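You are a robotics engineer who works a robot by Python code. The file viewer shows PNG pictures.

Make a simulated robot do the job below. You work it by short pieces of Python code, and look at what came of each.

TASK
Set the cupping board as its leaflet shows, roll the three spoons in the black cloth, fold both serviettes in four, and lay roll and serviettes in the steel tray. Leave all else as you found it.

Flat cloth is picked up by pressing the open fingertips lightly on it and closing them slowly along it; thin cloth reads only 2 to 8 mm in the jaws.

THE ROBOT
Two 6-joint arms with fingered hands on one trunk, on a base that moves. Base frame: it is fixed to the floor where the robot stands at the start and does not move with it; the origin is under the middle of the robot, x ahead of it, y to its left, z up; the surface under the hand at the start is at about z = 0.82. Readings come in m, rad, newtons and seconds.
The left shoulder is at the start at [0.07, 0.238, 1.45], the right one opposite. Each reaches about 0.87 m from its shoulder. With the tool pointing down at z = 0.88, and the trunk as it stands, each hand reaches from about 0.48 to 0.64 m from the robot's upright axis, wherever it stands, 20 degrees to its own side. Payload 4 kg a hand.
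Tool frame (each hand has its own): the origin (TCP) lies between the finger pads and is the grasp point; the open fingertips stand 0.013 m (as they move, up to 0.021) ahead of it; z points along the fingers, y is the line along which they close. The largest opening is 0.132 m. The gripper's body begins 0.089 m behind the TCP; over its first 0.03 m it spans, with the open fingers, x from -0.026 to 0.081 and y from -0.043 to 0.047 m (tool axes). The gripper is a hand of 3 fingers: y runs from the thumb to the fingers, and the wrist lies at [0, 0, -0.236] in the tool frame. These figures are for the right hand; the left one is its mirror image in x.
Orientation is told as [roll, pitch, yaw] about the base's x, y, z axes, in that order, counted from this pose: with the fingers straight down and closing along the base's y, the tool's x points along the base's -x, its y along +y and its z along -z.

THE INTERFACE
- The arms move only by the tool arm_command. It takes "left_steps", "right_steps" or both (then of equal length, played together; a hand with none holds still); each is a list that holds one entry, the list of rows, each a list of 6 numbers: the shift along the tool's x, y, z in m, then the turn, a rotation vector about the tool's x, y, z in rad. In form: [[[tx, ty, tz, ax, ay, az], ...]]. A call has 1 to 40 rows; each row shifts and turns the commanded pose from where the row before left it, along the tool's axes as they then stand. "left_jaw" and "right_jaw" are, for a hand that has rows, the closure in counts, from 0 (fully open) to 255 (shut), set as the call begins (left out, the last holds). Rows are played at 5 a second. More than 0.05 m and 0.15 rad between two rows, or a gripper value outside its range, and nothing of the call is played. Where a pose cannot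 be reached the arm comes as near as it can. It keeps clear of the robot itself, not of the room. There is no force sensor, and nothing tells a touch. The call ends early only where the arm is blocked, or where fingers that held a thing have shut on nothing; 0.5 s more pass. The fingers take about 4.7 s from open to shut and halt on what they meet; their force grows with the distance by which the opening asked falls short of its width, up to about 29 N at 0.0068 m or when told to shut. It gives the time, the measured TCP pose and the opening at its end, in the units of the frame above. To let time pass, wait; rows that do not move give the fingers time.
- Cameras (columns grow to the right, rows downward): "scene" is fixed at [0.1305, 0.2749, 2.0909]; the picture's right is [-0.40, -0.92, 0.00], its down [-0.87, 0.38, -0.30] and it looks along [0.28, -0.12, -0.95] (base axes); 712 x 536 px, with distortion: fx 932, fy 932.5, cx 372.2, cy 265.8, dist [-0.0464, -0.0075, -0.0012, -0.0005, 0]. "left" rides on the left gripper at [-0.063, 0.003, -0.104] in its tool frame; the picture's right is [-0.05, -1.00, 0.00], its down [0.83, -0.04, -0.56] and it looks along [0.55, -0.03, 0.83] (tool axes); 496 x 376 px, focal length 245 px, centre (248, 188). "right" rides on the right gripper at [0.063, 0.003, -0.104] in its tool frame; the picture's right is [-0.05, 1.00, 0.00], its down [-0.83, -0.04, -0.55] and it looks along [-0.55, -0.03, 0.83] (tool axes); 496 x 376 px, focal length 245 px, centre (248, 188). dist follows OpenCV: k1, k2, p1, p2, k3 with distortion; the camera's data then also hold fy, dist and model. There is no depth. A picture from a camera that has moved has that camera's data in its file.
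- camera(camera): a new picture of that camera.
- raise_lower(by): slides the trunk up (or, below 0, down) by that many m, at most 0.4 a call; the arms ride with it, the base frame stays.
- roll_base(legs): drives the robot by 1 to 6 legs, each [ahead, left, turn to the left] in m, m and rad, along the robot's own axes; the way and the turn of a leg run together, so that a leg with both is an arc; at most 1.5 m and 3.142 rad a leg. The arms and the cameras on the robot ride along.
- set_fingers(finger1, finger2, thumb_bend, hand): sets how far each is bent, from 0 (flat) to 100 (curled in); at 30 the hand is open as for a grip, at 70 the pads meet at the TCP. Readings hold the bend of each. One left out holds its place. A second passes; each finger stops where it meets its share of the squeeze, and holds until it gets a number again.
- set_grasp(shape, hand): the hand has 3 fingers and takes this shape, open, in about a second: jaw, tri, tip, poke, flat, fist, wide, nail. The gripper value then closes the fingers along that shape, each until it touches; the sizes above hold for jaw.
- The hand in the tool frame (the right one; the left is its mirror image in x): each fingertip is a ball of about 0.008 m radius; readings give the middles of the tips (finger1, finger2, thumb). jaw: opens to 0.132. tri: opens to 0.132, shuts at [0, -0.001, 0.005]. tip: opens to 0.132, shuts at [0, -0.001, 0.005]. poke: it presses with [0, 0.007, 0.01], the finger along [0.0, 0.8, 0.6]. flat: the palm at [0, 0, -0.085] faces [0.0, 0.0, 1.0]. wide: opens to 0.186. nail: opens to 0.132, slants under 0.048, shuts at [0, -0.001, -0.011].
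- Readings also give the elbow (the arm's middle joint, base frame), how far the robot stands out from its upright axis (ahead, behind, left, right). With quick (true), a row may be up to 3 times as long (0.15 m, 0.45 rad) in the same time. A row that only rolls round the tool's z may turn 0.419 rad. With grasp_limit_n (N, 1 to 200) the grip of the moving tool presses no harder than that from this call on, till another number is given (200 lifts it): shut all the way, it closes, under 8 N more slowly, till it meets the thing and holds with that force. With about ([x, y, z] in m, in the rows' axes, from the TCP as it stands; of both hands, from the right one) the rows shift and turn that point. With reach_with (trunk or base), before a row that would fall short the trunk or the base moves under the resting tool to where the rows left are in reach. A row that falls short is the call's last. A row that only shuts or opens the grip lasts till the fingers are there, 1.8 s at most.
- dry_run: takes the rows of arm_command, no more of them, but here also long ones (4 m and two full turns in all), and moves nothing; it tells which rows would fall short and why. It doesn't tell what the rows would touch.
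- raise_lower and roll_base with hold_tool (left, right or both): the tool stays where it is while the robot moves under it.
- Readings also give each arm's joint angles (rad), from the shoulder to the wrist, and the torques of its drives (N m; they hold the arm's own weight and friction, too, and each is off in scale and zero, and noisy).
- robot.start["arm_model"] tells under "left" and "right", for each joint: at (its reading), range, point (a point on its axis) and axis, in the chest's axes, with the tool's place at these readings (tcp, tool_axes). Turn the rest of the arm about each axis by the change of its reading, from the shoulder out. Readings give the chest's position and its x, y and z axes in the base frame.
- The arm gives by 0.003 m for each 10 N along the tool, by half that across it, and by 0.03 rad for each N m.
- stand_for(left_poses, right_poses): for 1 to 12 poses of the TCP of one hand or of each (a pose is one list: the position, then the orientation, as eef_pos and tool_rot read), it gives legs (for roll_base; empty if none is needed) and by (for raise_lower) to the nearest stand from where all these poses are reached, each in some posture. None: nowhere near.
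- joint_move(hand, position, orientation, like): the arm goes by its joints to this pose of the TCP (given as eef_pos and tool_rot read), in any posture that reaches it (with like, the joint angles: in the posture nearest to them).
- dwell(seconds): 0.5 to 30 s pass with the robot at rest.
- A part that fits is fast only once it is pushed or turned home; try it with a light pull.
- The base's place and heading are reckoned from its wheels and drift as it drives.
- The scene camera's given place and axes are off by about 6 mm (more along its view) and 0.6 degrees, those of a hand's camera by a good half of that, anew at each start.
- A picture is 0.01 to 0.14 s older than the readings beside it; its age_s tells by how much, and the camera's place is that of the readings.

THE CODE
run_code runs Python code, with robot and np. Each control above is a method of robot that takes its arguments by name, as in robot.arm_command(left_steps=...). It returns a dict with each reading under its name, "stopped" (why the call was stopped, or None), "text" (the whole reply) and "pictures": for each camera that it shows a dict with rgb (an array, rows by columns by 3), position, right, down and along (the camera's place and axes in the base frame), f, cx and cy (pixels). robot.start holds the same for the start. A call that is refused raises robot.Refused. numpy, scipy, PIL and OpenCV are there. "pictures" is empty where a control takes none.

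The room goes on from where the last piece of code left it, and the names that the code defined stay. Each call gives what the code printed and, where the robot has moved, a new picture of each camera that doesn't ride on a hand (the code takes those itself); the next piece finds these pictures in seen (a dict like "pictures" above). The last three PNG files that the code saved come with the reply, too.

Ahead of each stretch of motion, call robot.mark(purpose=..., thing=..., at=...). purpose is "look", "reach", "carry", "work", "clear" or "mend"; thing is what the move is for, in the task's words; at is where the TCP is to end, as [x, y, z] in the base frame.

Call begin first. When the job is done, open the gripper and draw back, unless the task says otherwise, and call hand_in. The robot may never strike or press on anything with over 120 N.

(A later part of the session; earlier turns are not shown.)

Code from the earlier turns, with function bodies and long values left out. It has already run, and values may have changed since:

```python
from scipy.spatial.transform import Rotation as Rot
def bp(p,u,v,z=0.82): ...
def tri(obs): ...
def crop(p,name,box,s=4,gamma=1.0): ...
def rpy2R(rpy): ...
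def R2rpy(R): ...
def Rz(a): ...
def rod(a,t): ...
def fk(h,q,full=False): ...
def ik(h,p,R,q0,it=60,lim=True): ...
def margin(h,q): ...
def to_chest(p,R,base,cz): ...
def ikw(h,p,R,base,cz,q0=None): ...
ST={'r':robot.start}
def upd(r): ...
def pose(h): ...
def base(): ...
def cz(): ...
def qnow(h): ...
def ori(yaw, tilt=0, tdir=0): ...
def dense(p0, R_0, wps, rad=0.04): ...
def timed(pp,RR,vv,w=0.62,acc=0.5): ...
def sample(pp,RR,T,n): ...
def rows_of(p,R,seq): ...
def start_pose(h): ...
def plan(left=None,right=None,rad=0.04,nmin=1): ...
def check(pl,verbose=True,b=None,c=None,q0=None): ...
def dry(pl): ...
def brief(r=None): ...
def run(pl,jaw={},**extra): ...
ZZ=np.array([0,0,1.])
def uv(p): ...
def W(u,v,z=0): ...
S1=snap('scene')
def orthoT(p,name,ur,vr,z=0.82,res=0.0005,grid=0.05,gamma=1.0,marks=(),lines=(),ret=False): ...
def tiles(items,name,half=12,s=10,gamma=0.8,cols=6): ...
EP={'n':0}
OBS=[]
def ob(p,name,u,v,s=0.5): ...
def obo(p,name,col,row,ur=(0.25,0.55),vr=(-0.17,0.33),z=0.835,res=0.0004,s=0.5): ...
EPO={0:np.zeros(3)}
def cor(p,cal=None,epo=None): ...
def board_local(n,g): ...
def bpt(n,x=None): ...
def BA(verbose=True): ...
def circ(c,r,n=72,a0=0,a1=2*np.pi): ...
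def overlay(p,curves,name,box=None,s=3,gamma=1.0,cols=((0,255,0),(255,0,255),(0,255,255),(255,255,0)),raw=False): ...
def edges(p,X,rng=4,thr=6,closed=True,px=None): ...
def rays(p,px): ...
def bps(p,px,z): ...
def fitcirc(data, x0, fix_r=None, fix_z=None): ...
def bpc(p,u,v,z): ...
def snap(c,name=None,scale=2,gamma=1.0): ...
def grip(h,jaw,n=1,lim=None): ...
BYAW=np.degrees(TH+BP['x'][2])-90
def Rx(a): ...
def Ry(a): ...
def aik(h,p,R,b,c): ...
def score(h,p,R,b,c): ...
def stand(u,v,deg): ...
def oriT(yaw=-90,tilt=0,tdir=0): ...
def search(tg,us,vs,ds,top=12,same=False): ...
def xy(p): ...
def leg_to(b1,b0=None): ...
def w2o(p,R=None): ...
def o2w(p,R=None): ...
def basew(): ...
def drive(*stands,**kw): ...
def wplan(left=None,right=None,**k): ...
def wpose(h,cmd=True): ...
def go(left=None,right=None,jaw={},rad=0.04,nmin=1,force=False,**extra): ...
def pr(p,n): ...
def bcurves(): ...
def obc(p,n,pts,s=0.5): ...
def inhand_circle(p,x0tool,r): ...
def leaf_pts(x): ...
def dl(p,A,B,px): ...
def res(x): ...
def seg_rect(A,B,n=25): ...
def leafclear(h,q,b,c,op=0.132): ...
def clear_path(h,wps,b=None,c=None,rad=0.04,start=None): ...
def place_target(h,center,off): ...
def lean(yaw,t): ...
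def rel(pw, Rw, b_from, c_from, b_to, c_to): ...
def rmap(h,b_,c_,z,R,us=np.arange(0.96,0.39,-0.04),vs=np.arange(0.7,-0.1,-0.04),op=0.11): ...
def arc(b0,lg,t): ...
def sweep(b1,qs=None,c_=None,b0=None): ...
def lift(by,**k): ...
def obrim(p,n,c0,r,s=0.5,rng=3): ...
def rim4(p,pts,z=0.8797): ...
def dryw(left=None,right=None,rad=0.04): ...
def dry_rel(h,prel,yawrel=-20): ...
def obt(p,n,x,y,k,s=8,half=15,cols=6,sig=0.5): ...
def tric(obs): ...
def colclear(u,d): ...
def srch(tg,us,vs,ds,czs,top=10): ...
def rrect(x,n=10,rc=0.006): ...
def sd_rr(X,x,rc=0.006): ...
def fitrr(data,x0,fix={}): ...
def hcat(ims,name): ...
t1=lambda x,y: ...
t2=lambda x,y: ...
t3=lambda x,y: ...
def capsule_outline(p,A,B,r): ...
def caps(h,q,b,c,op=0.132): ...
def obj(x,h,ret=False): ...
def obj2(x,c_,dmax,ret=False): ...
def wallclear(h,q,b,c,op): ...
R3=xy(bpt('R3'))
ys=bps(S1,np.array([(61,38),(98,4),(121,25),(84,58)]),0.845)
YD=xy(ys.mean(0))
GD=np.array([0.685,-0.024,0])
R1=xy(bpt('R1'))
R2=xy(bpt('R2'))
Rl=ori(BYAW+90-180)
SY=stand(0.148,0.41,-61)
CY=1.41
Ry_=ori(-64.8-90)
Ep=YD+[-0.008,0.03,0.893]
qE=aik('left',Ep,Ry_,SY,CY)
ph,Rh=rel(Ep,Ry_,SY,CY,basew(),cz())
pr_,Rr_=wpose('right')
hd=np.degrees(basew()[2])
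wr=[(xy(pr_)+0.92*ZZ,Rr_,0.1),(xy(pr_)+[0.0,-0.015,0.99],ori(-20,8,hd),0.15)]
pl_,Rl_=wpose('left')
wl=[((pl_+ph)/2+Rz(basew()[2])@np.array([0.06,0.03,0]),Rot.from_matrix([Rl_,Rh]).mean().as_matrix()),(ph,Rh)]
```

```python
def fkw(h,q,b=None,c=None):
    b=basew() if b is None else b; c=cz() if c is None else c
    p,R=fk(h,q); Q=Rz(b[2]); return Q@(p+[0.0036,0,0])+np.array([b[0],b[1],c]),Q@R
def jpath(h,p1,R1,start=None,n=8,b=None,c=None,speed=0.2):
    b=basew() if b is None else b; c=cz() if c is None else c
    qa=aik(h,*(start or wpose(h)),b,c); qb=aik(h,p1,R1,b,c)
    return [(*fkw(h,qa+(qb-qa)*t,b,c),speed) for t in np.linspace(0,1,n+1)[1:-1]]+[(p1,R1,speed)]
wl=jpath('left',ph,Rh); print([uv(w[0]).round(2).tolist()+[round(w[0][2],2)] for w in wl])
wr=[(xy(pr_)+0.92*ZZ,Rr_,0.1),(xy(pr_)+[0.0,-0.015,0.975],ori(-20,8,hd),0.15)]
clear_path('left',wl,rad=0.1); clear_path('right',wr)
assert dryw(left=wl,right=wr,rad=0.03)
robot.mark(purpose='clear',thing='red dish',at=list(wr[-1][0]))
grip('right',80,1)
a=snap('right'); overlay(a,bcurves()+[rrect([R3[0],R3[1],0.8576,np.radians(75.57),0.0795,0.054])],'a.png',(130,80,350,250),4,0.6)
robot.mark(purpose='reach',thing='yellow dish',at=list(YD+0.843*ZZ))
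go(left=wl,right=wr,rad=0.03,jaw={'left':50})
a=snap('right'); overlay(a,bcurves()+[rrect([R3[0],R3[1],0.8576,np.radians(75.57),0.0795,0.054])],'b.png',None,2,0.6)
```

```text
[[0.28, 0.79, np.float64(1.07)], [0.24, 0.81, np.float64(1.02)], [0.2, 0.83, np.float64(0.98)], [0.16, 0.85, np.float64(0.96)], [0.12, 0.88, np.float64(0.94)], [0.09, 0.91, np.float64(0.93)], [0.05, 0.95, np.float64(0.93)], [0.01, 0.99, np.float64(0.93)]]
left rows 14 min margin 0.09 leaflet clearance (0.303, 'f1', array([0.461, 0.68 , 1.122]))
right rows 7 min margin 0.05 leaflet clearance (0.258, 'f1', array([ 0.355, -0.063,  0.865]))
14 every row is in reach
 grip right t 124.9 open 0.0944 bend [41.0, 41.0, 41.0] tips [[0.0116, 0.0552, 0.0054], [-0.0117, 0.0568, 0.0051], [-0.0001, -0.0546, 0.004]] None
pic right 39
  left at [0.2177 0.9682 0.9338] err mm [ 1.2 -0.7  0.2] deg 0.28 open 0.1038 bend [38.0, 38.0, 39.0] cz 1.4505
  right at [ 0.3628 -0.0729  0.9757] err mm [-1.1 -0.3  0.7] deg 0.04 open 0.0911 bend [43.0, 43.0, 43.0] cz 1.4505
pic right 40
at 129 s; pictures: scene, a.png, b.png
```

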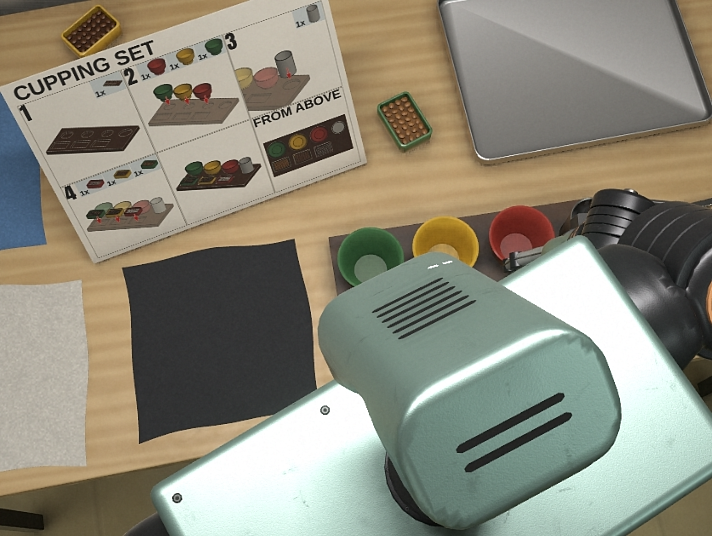

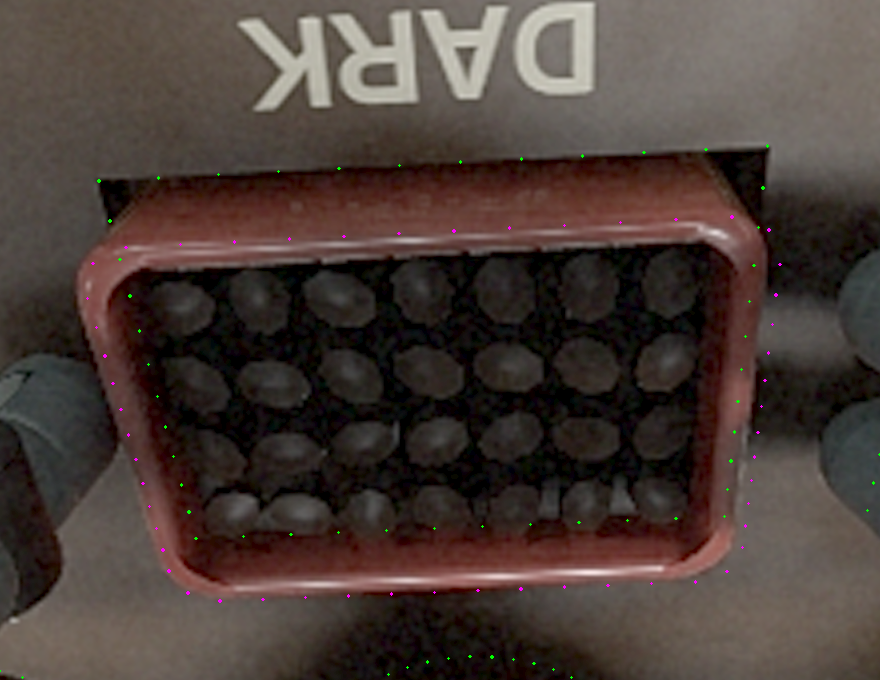

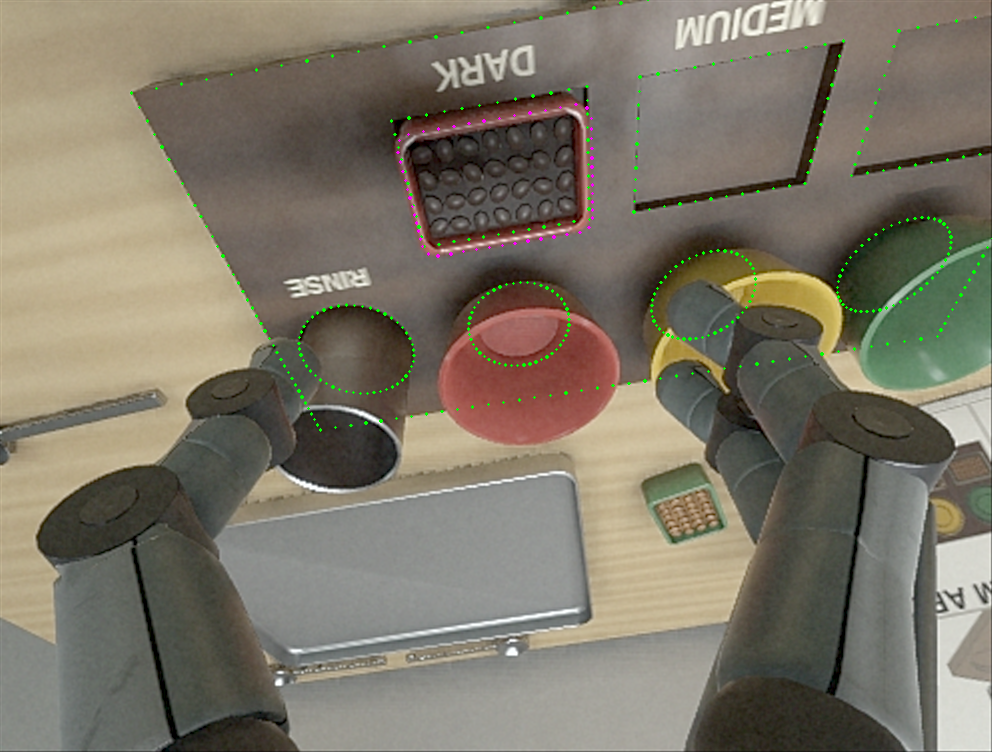

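```python
drive(SY)
a0=snap('left')
YDx=[YD[0],YD[1],0.845,np.radians(-64.8),0.0795,0.054]
overlay(a0,[rrect(YDx),np.linspace(W(0.986,0.2,0.82),W(0.986,1.04,0.82),60)],'a.png',None,3,0.8)
print(wpose('left',False)[0],leafclear('left',qnow('left'),basew(),cz()))
```

```text
legs [[ 0.005  0.218 -1.414]] stopped None now [0.1429 0.4099] deg -61.8 ep 8 t 132.5
pic left 41
[0.9997 0.3686 0.9333] (0.118, 'cam')
at 132 s; pictures: scene, a.png
```

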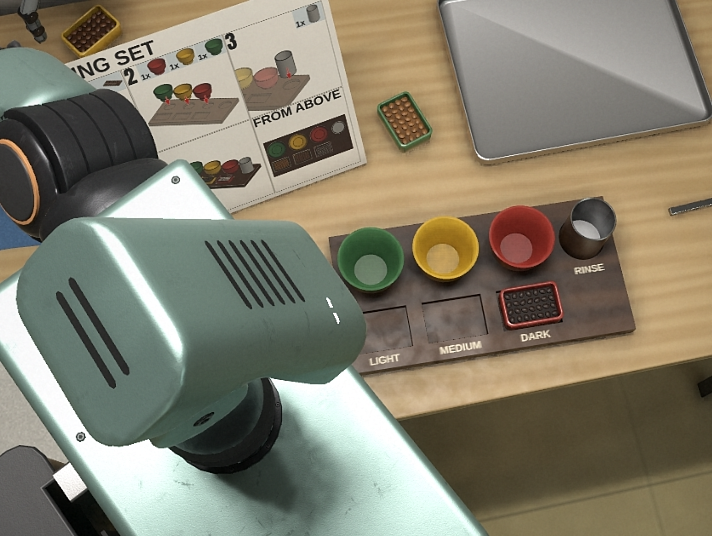

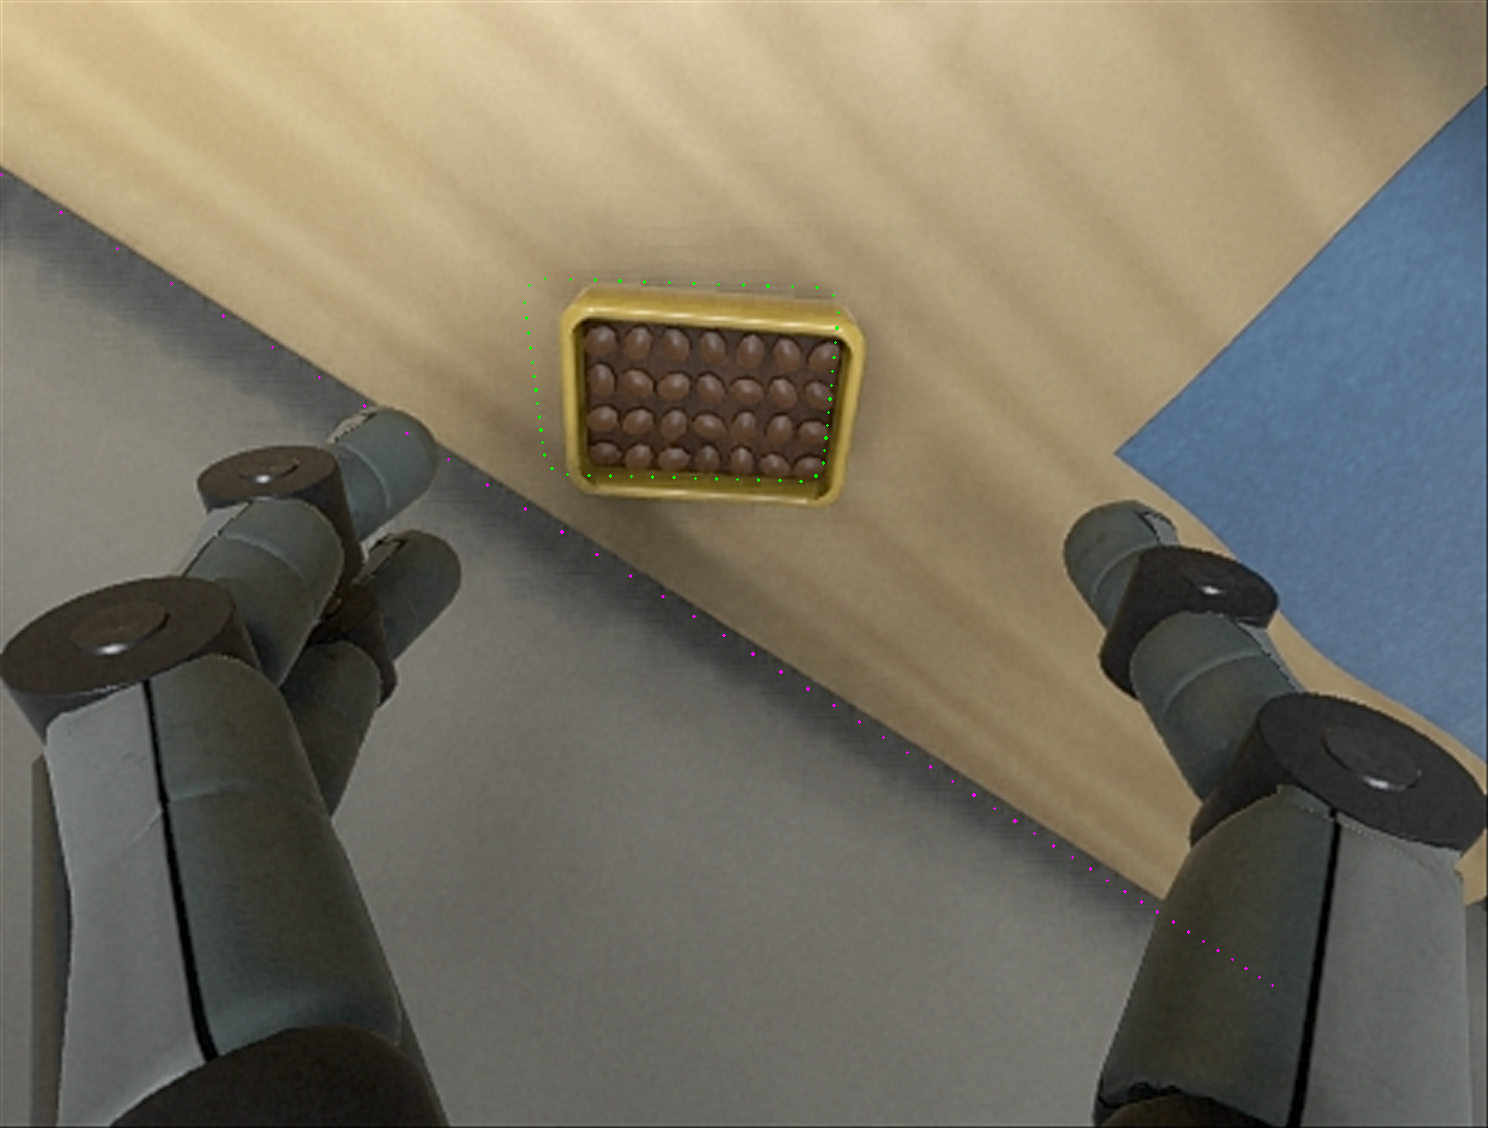

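```python
def beans(p,px,z):
    X=bps(p,np.array(px,float),z); ang=np.degrees(np.arctan2(*(X[1]+X[3]-X[0]-X[2])[1::-1]))
    print('beans',X.mean(0),'len %.4f wid %.4f ang %.1f'%(np.linalg.norm(X[1]+X[3]-X[0]-X[2])/2,np.linalg.norm(X[2]+X[3]-X[0]-X[1])/2,ang)); return X.mean(0),ang
bpx=np.array([(601,343),(823,356),(604,455),(808,466)])/3
cc,ang=beans(a0,bpx,0.84)
EPO[EP['n']][2]+=-(uv(cc)[1]-uv(YD)[1])/0.77*0.5
cc,ang=beans(a0,bpx,0.84); EPO[EP['n']][:2]+=(YD-xy(cc))[:2]
cc,ang=beans(a0,bpx,0.84); print('back edge',[uv(p) for p in bps(a0,np.array([(0,166),(1165,900)])/3,0.82)],uv(basew()))
BFR_=bpc(a0,1114/3,453/3,0.8205); print('blue far right',BFR_,uv(BFR_))
Ry_=ori(ang-180-90)
for c_ in (1.41,1.40):
    q=aik('left',YD+0.843*ZZ,Ry_,basew(),c_); print(c_,q,leafclear('left',q,basew(),c_,0.1))
```

```text
beans [1.0156 0.3649 0.84  ] len 0.0597 wid 0.0327 ang 113.6
beans [1.0156 0.3599 0.84  ] len 0.0597 wid 0.0327 ang 113.2
beans [1.0119 0.3556 0.84  ] len 0.0597 wid 0.0327 ang 113.2
back edge [array([0.9813, 0.3884]), array([0.9781, 0.9094])] [0.1402 0.4049]
blue far right [0.975  0.4805 0.8205] [0.8471 0.6811]
1.41 [ 0.002   1.0025  0.      0.4602  1.2903 -1.0701 -0.8972] (0.045, 'fore2')
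1.4 [-0.0908  1.0371  0.      0.5611  1.3475 -1.0749 -0.8372] (0.045, 'fore2')
at 132 s; pictures: none, as the robot has not moved
```

```python
lift(1.404-cz())
a1=snap('left')
wp=[(YD+0.868*ZZ,Ry_,0.08),(YD+0.844*ZZ,Ry_,0.05)]
clear_path('left',wp,rad=0.008)
go(left=wp,rad=0.008)
b=snap('left'); print(wpose('left',False)[0]-YD)
overlay(b,[rrect([YD[0],YD[1],0.845,np.radians(ang),0.0795,0.054])],'a.png',None,3,0.8)
```

```text
trunk 1.4041 None [-0.85, 0.09]
pic left 42
left rows 5 min margin 0.49 leaflet clearance (0.045, 'fore2', array([1.012, 0.356, 0.844]))
  left at [1.018  0.3795 0.8436] err mm [ 0.2 -0.5 -0.4] deg 0.35 open 0.1038 bend [38.0, 38.0, 39.0] cz 1.4041
pic left 43
[ 0.0002 -0.0005  0.8436]
at 135 s; pictures: scene, a.png
```

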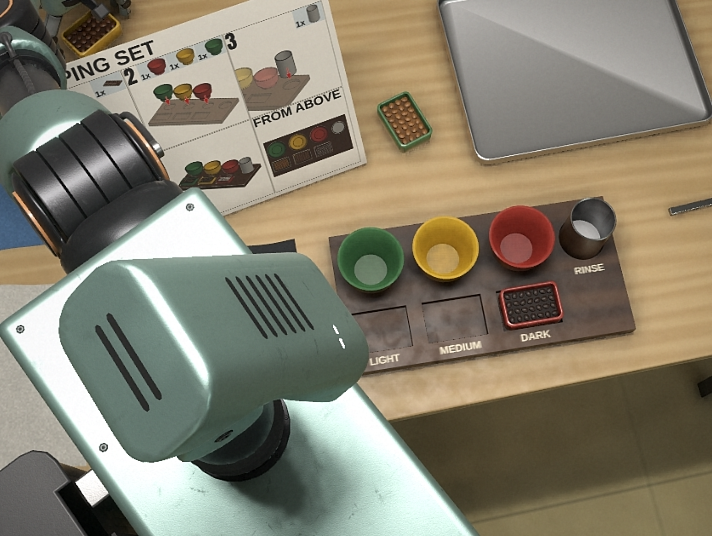

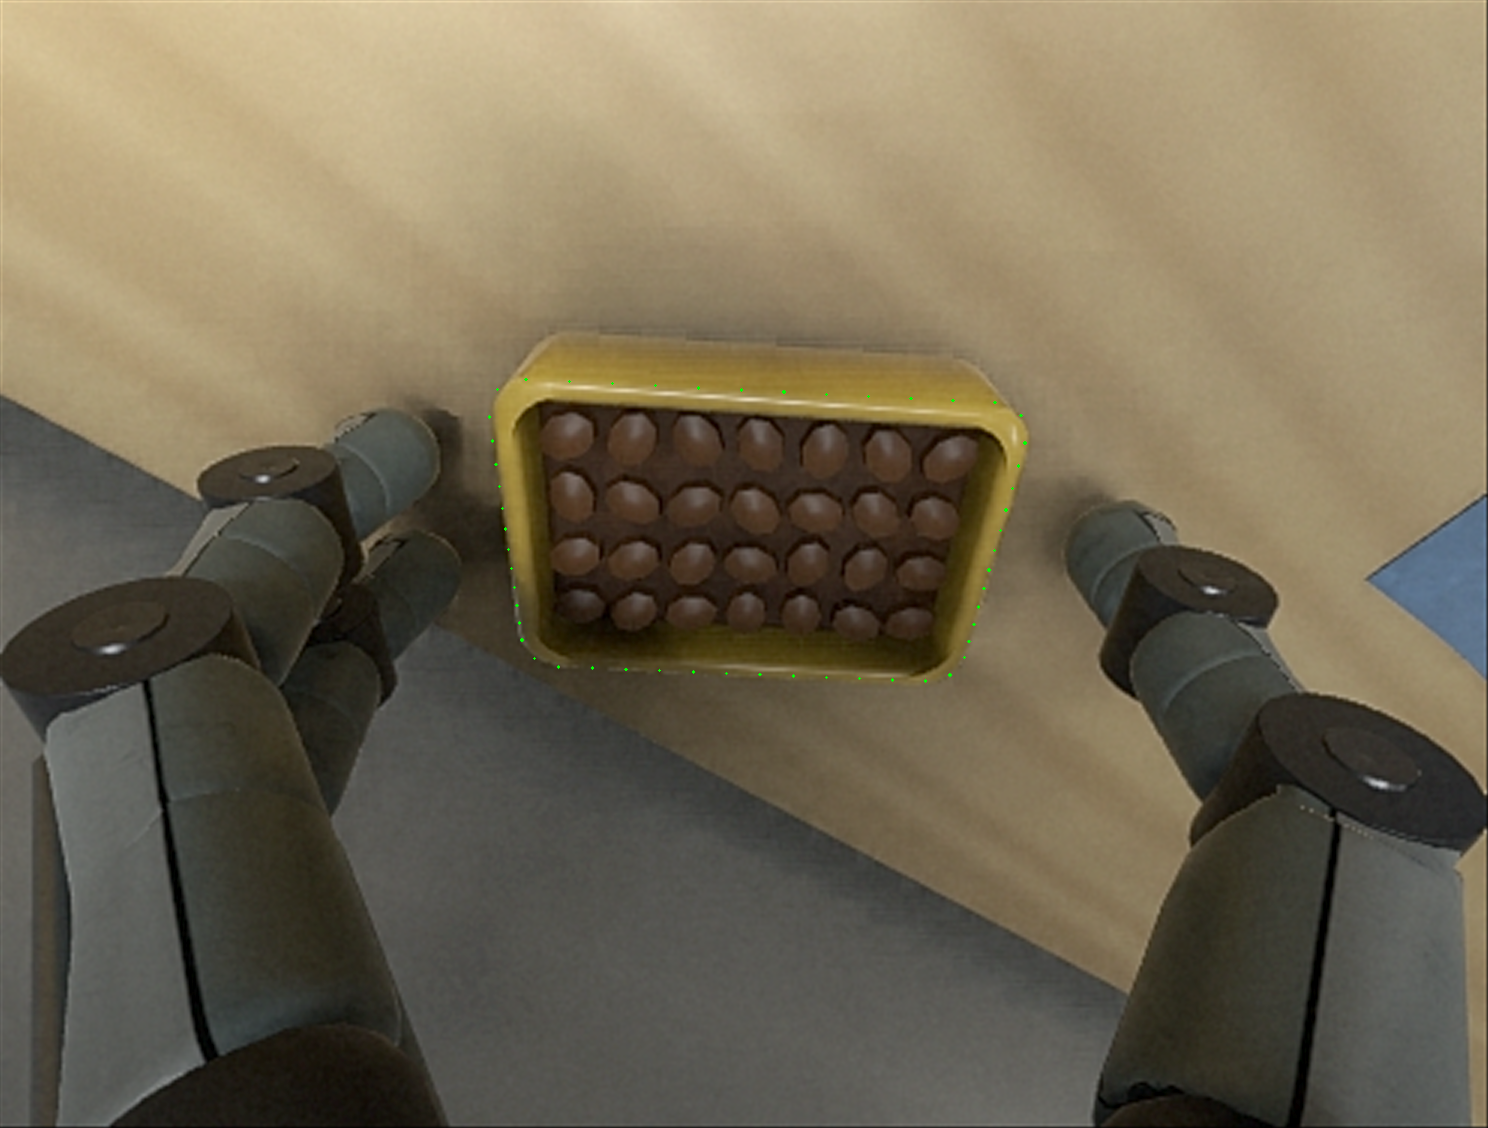

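```python
grip('left',255,1,lim=10)
if ST['r']['left_opening']>0.081: grip('left',255,1)
assert 0.07<ST['r']['left_opening']<0.081
robot.mark(purpose='carry',thing='yellow dish',at=list(R2+0.856*ZZ))
go(left=[(YD+[-0.003,0.003,0.875],Ry_,0.08)])
lift(1.46-cz())
a=snap('left','l.png',2,0.8)
S1_=stand(0.07,0.33,-32); SD=stand(0.04,-0.05,-20)
sweep(S1_); sweep(SD,b0=np.array(S1_))
print([round(score('left',p+dz*ZZ,R,SD,1.46),2) for p,R in ((R2+0.856*ZZ,Rl),(R1+0.856*ZZ,Rl),(GD+0.843*ZZ,ori(5.3-90))) for dz in (0,0.09)])
```

```text
grip left t 137.0 open 0.073 bend [49.0, 49.0, 47.0] tips [[-0.0119, 0.043, 0.0054], [0.0124, 0.0427, 0.0053], [0.0002, -0.0502, 0.004]] None
  left at [1.0159 0.3836 0.8746] err mm [ 1.1  0.7 -0.4] deg 0.26 open 0.0726 bend [49.0, 49.0, 47.0] cz 1.4041
trunk 1.4596 None [-0.906, 0.034]
pic left 44
base [0.14  0.405] col 0.043 | l tcp [0.91 0.57] z 0.93 leaf (0.129, 'cam') wall 0.04 | r tcp [-0.04  0.08] z 0.99 leaf (0.598, 'f1') wall 0.96
base [0.126 0.395] col 0.066 | l tcp [0.87 0.62] z 0.93 leaf (0.112, 'cam') wall 0.07 | r tcp [-0.03  0.06] z 0.99 leaf (0.588, 'f1') wall 0.95
base [0.112 0.384] col 0.089 | l tcp [0.84 0.68] z 0.93 leaf (0.092, 'cam') wall 0.10 | r tcp [-0.01  0.03] z 0.99 leaf (0.577, 'f1') wall 0.93
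base [0.1   0.372] col 0.110 | l tcp [0.8  0.73] z 0.93 leaf (0.074, 'cam') wall 0.14 | r tcp [0.01 0.01] z 0.99 leaf (0.565, 'f1') wall 0.91
base [0.089 0.359] col 0.131 | l tcp [0.75 0.78] z 0.93 leaf (0.081, 'cam') wall 0.18 | r tcp [ 0.03 -0.01] z 0.99 leaf (0.552, 'f1') wall 0.89
base [0.079 0.345] col 0.151 | l tcp [0.7  0.82] z 0.93 leaf (0.111, 'cam') wall 0.23 | r tcp [ 0.05 -0.02] z 0.99 leaf (0.538, 'f1') wall 0.87
base [0.07 0.33] col 0.170 | l tcp [0.65 0.86] z 0.93 leaf (0.15, 'cam') wall 0.28 | r tcp [ 0.08 -0.04] z 0.99 leaf (0.523, 'f1') wall 0.85
base [0.07 0.33] col 0.170 | l tcp [0.65 0.86] z 0.93 leaf (0.15, 'cam') wall 0.28 | r tcp [ 0.08 -0.04] z 0.99 leaf (0.523, 'f1') wall 0.85
base [0.059 0.267] col 0.184 | l tcp [0.62 0.81] z 0.93 leaf (0.116, 'cam') wall 0.30 | r tcp [ 0.08 -0.1 ] z 0.99 leaf (0.546, 'f1') wall 0.85
base [0.051 0.204] col 0.196 | l tcp [0.59 0.77] z 0.93 leaf (0.092, 'cam') wall 0.33 | r tcp [ 0.08 -0.16] z 0.99 leaf (0.573, 'f1') wall 0.85
base [0.045 0.141] col 0.207 | l tcp [0.57 0.72] z 0.93 leaf (0.058, 'f1') wall 0.36 | r tcp [ 0.09 -0.23] z 0.99 leaf (0.603, 'f1') wall 0.84
base [0.041 0.077] col 0.214 | l tcp [0.54 0.68] z 0.93 leaf (0.017, 'f1') wall 0.38 | r tcp [ 0.1  -0.29] z 0.99 leaf (0.635, 'f1') wall 0.84
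base [0.039 0.014] col 0.220 | l tcp [0.52 0.63] z 0.93 leaf (-0.016, 'f1') wall 0.40 | r tcp [ 0.11 -0.35] z 0.99 leaf (0.669, 'f1') wall 0.83
base [ 0.04 -0.05] col 0.223 | l tcp [0.5  0.58] z 0.93 leaf (0.009, 'f1') wall 0.42 | r tcp [ 0.12 -0.41] z 0.99 leaf (0.705, 'f1') wall 0.82
[np.float64(0.31), np.float64(0.27), np.float64(0.5), np.float64(0.31), np.float64(0.24), np.float64(0.43)]
at 139 s; pictures: scene, l.png
```

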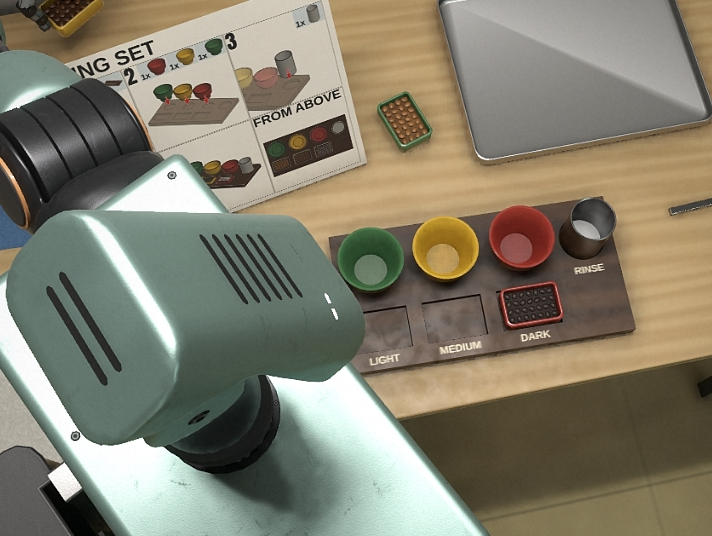

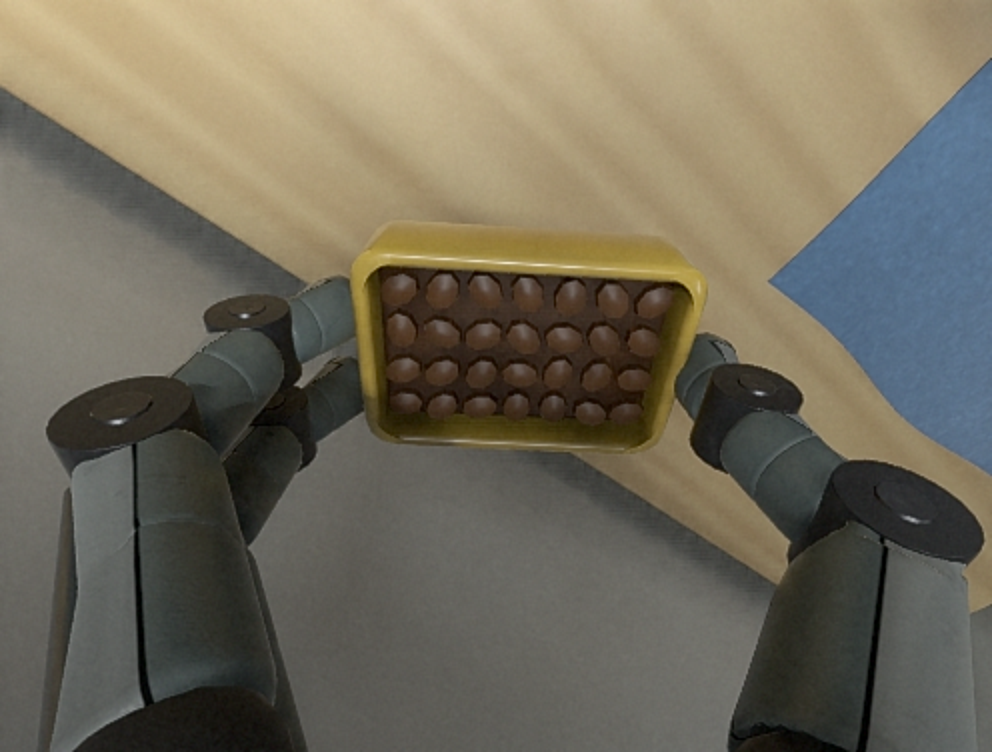

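```python
S1_=stand(0.06,0.34,-15); SD=stand(0.06,-0.08,-15)
sweep(S1_)
drive(S1_)
P45=snap('left','l.png',2,0.8)
ph,Rh=rel(R2+0.945*ZZ,Rl,SD,cz(),basew(),cz()); print(uv(ph))
wl=jpath('left',ph,Rh); print([uv(w[0]).round(2).tolist()+[round(float(w[0][2]),2)] for w in wl])
clear_path('left',wl)
```

```text
base [0.14  0.405] col 0.043 | l tcp [0.91 0.57] z 0.93 leaf (0.129, 'cam') wall 0.04 | r tcp [-0.04  0.08] z 0.99 leaf (0.598, 'f1') wall 0.96
base [0.123 0.399] col 0.074 | l tcp [0.86 0.67] z 0.93 leaf (0.108, 'cam') wall 0.08 | r tcp [-0.01  0.05] z 0.99 leaf (0.575, 'f1') wall 0.93
base [0.108 0.391] col 0.104 | l tcp [0.8  0.76] z 0.93 leaf (0.092, 'cam') wall 0.14 | r tcp [0.02 0.03] z 0.99 leaf (0.55, 'f1') wall 0.90
base [0.093 0.381] col 0.133 | l tcp [0.73 0.84] z 0.93 leaf (0.132, 'cam') wall 0.20 | r tcp [0.06 0.01] z 0.99 leaf (0.523, 'f1') wall 0.87
base [0.08  0.369] col 0.162 | l tcp [0.65 0.91] z 0.93 leaf (0.201, 'cam') wall 0.28 | r tcp [ 0.09 -0.  ] z 0.99 leaf (0.494, 'f1') wall 0.84
base [0.069 0.355] col 0.189 | l tcp [0.56 0.97] z 0.93 leaf (0.276, 'cam') wall 0.36 | r tcp [ 0.13 -0.01] z 0.99 leaf (0.464, 'f1') wall 0.80
base [0.06 0.34] col 0.213 | l tcp [0.46 1.01] z 0.93 leaf (0.353, 'cam') wall 0.46 | r tcp [ 0.17 -0.01] z 0.99 leaf (0.434, 'f1') wall 0.77
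legs [[-0.023 -0.103  0.822]] stopped None now [0.06   0.3424] deg -14.9 ep 9 t 141.9
pic left 45
[0.3639 0.5411]
[[0.43, 0.93, 0.88], [0.4, 0.85, 0.85], [0.37, 0.78, 0.83], [0.36, 0.71, 0.83], [0.35, 0.65, 0.84], [0.35, 0.6, 0.87], [0.36, 0.57, 0.9], [0.36, 0.54, 0.95]]
left rows 16 min margin 0.27 leaflet clearance (0.133, 'f1', array([0.514, 0.636, 0.831]))
at 142 s; pictures: scene, l.png
```

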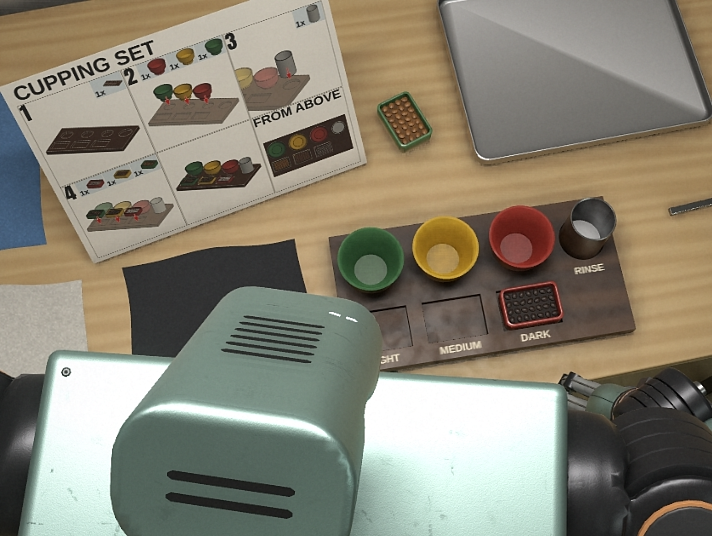

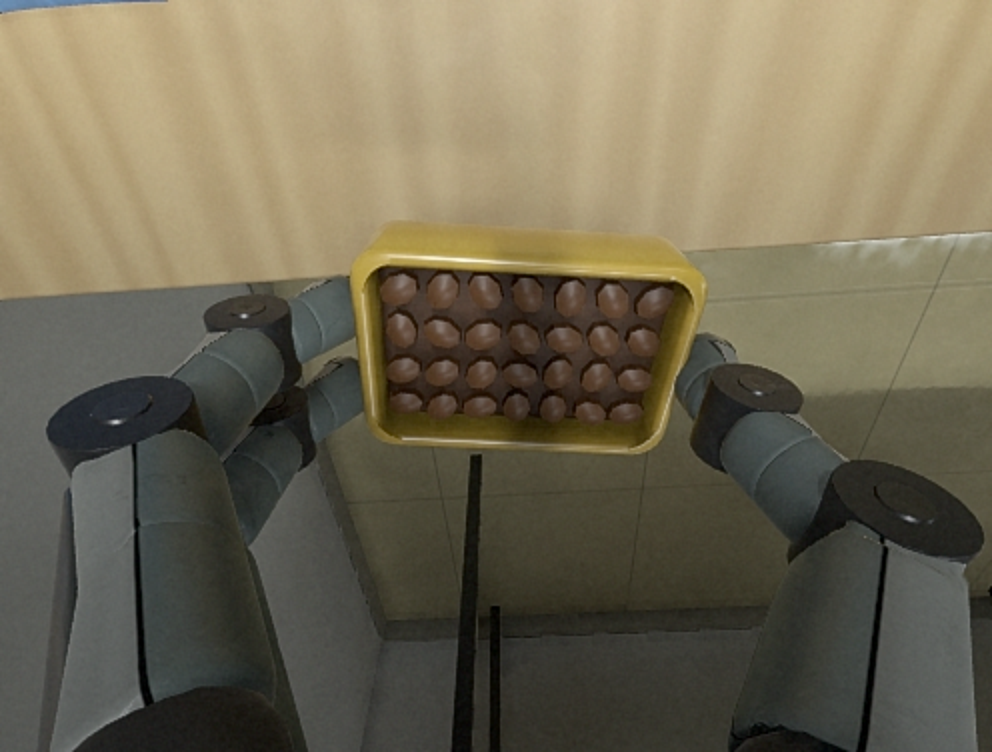

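```python
p0,R_0=wpose('left'); y0=np.degrees(R2rpy(R_0)[2]); print(uv(p0),y0)
wl=[(W(0.51,0.88,0.925),ori(-130)),(W(0.46,0.70,0.925),ori(-160)),(ph,Rh)]
clear_path('left',wl,rad=0.08)
go(left=wl,rad=0.08)
P46=snap('left','l.png',2,0.8)
drive(SD)
a=snap('left'); overlay(a,bcurves(),'a.png',None,3,0.6)
```

```text
[0.461  1.0119] -109.50406419281612
left rows 15 min margin 0.27 leaflet clearance (0.071, 'f1', array([0.601, 0.592, 0.927]))
  left at [0.4759 0.4618 0.9455] err mm [-1.1 -0.   0.5] deg 0.38 open 0.0726 bend [49.0, 49.0, 47.0] cz 1.4595
pic left 46
legs [[ 0.109 -0.408 -0.001]] stopped None now [ 0.0595 -0.0806] deg -14.4 ep 10 t 148.7
pic left 47
at 149 s; pictures: scene, l.png, a.png
```

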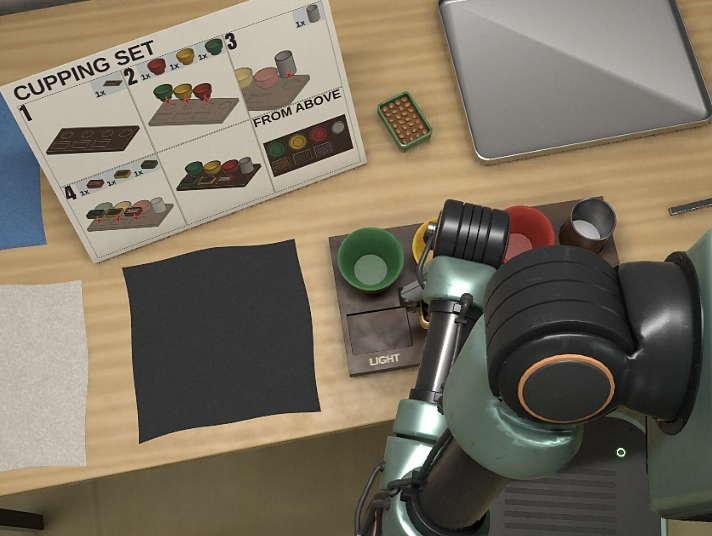

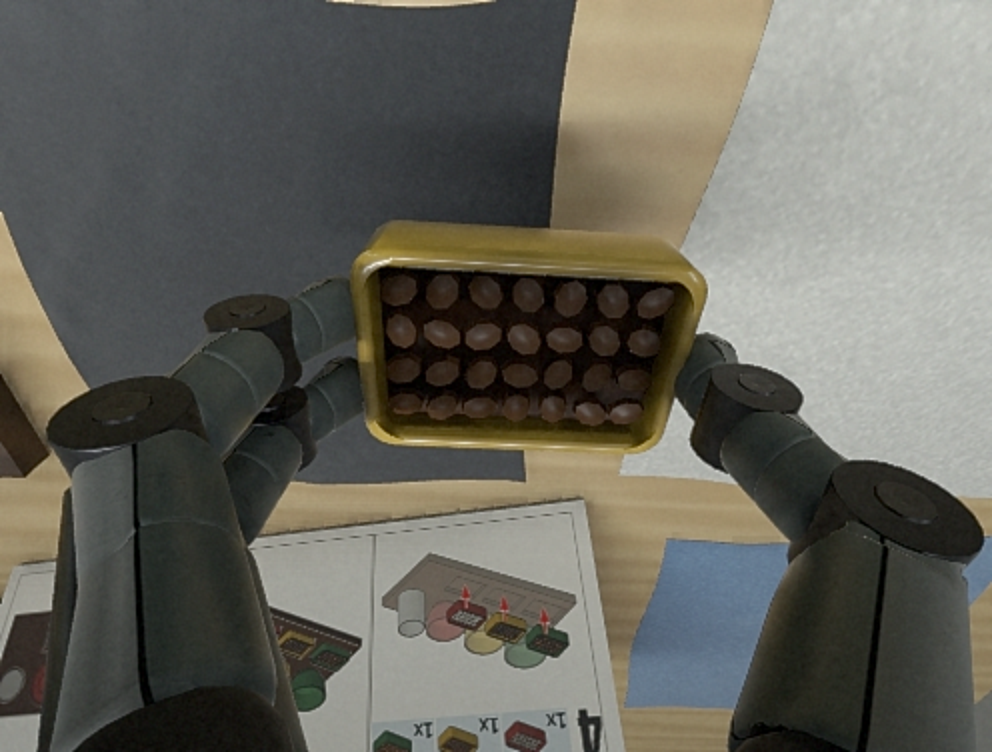

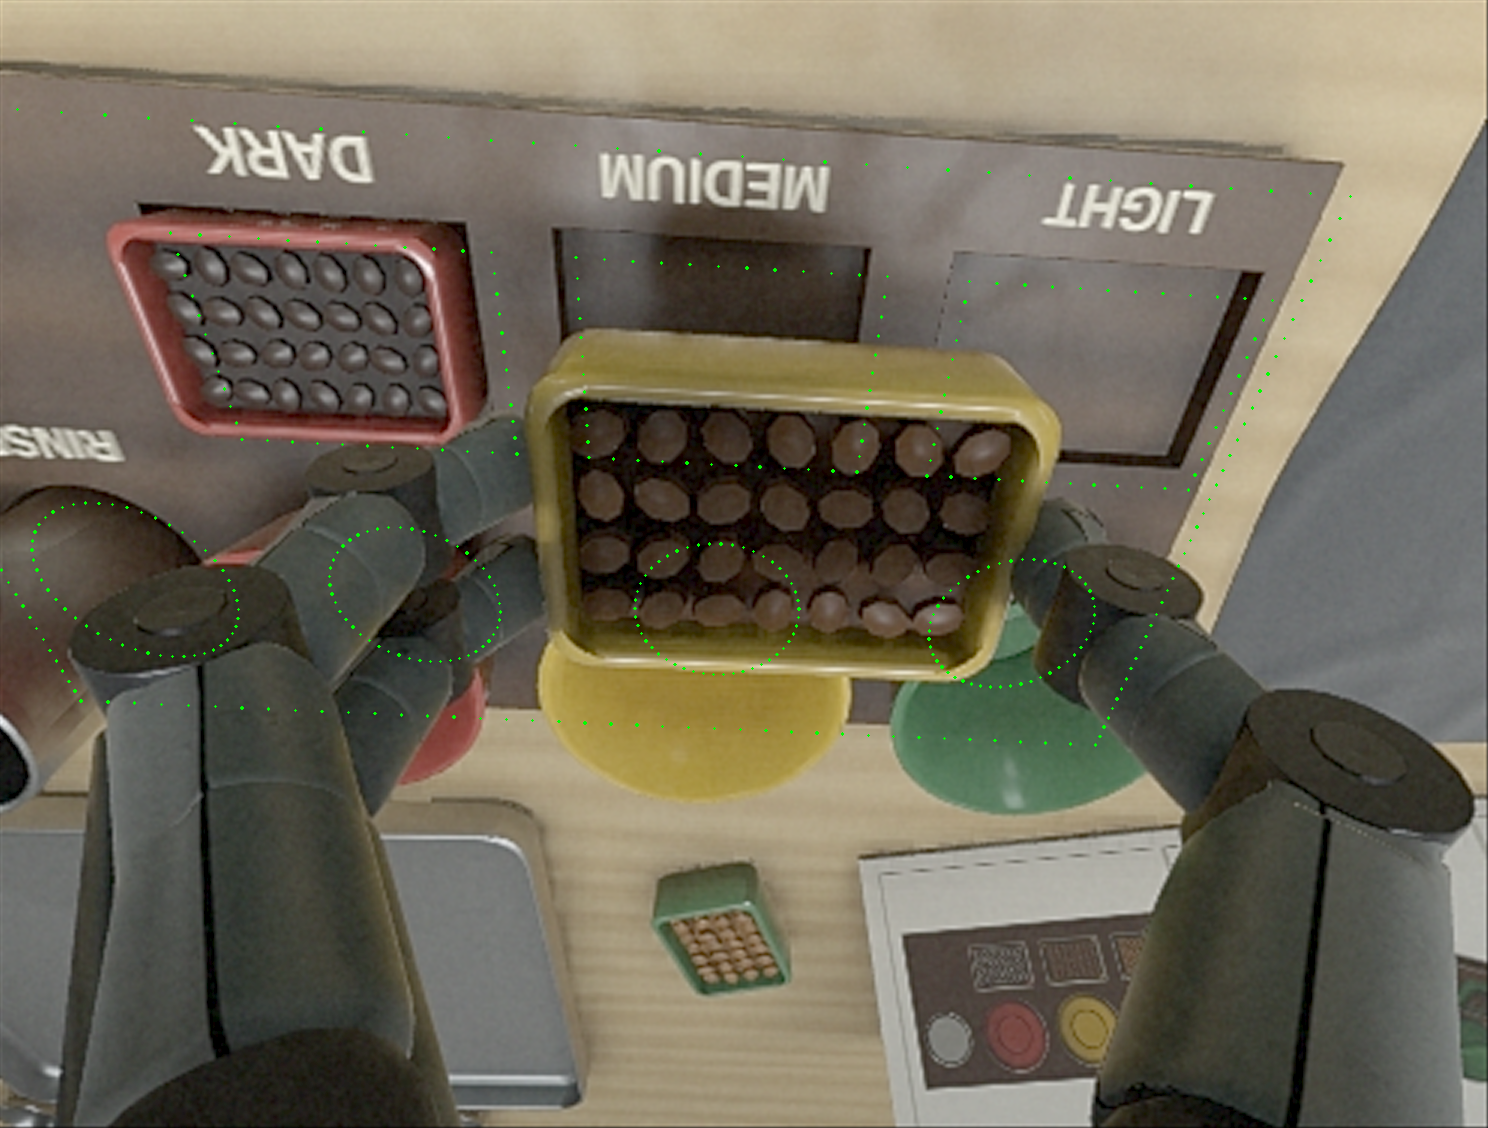

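```python
for n,u,v in [('R3NR',137,202),('R3NL',467,223),('R2NR',552,228),('R2NL',870,248),('R1NR',955,252),('R1NL',1266,272),('R1FL',1180,467),('BNL',1343,163),('lJ',879,874)]: ob(a,n,u/3,v/3,0.4)
for n,u,v in [('kFL',525,482),('wFR',620,475),('bNR',666,540),('lI',573,513)]: ob(P46,n,u/2,v/2,0.6)
ob(S1,'bNR',46.1,244.2)
OBS[:]=[o for o in OBS if o[4]<10]
BA(); R2=xy(bpt('R2')); R1=xy(bpt('R1'))
def dish_in_hand(p,h,rimpx,beanpx):
    pm,Rm=wpose(h,False); y_=np.arctan2(Rm[1,1],Rm[0,1])
    x=fitrr([(p,np.array(rimpx,float))],[pm[0],pm[1],pm[2]+0.002,y_,0.0795,0.0545],{4:0.0795})
    cc,ang=beans(p,beanpx,x[2]-0.005); cen=np.r_[(x[:2]+cc[:2])/2,x[2]]
    da=((np.degrees(x[3]-y_)+90)%180-90,(ang-np.degrees(y_)+90)%180-90)
    print('off',Rm.T@(cen-pm),'dang',da); return Rm.T@(cen-pm),np.mean(da),x
off,da,x=dish_in_hand(a,'left',np.array([(528,450),(545,600),(650,668),(900,678),(1008,610),(1055,470),(950,402),(620,381)])/3,np.array([(598,433),(982,453),(606,603),(937,617)])/3)
overlay(a,bcurves()+[rrect(x)],'a.png',(150,60,380,250),4,0.6)
Rl_=Rz(np.radians(-da))@Rl
t=xy(R2)-xy(Rl_@off)
go(left=[(t+0.90*ZZ,Rl_,0.12),(t+0.876*ZZ,Rl_,0.08)],rad=0.01)
b=snap('left'); pm,Rm=wpose('left',False); print(pm+Rm@off-R2)
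overlay(b,bcurves(),'b.png',None,3,0.6)
```

```text
rms 0.46
scene [ 0.1 -2.5  1.5 -1.7 -3.9  0.1] sd [3.1 3.8 1.4 2.9 2.3 0.9]
left [-1.4 -2.8 -0.2 -3.4  4.  -1.1] sd [0.7 1.2 1.2 1.4 1.6 1.2]
right [ 1.4 -4.3 -4.4  2.7  0.8  2.8] sd [0.3 0.9 1.4 0.9 1.  0.9]
board [ 0.4075  0.0718 -0.0324  0.8408  0.8195  0.1054  0.0422  0.1505 -0.1556 -0.0449  0.      0.0833  0.0582  0.4003  0.2   ] sd [0.0003 0.0003 0.0009 0.0017 0.0018]
{1: array([-0.0029, -0.0028, -0.0024]), 2: array([-0.0024, -0.0056, -0.0064]), 3: array([-0.    , -0.    , -0.0094]), 4: array([-0.0044, -0.0031, -0.0126]), 5: array([-0.0088, -0.0005, -0.013 ]), 6: array([ 0.    , -0.    , -0.0136]), 7: array([-0.0048, -0.0019, -0.0147]), 8: array([ 0.    , -0.    , -0.0153]), 9: array([-0.0058, -0.0039, -0.0164]), 10: array([-0.0075, -0.0001, -0.0217])}
big [(6, 'sp1', array([-1.2, -0.5]))]
rr [ 0.3843  0.0527  0.9465 -1.8253  0.0795  0.0535] deg -104.6 inl 1.0
beans [0.3841 0.0526 0.9415] len 0.0600 wid 0.0328 ang 75.8
off [-0.0016 -0.006  -0.0016] dang (np.float64(-0.5325817820023815), np.float64(-0.12155253936890631))
  left at [0.3859 0.0354 0.8764] err mm [-0.2 -2.   0.4] deg 0.12 open 0.0726 bend [49.0, 49.0, 47.0] cz 1.4595
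pic left 48
[-0.0002 -0.002   0.8781]
at 150 s; pictures: scene, a.png, b.png
```

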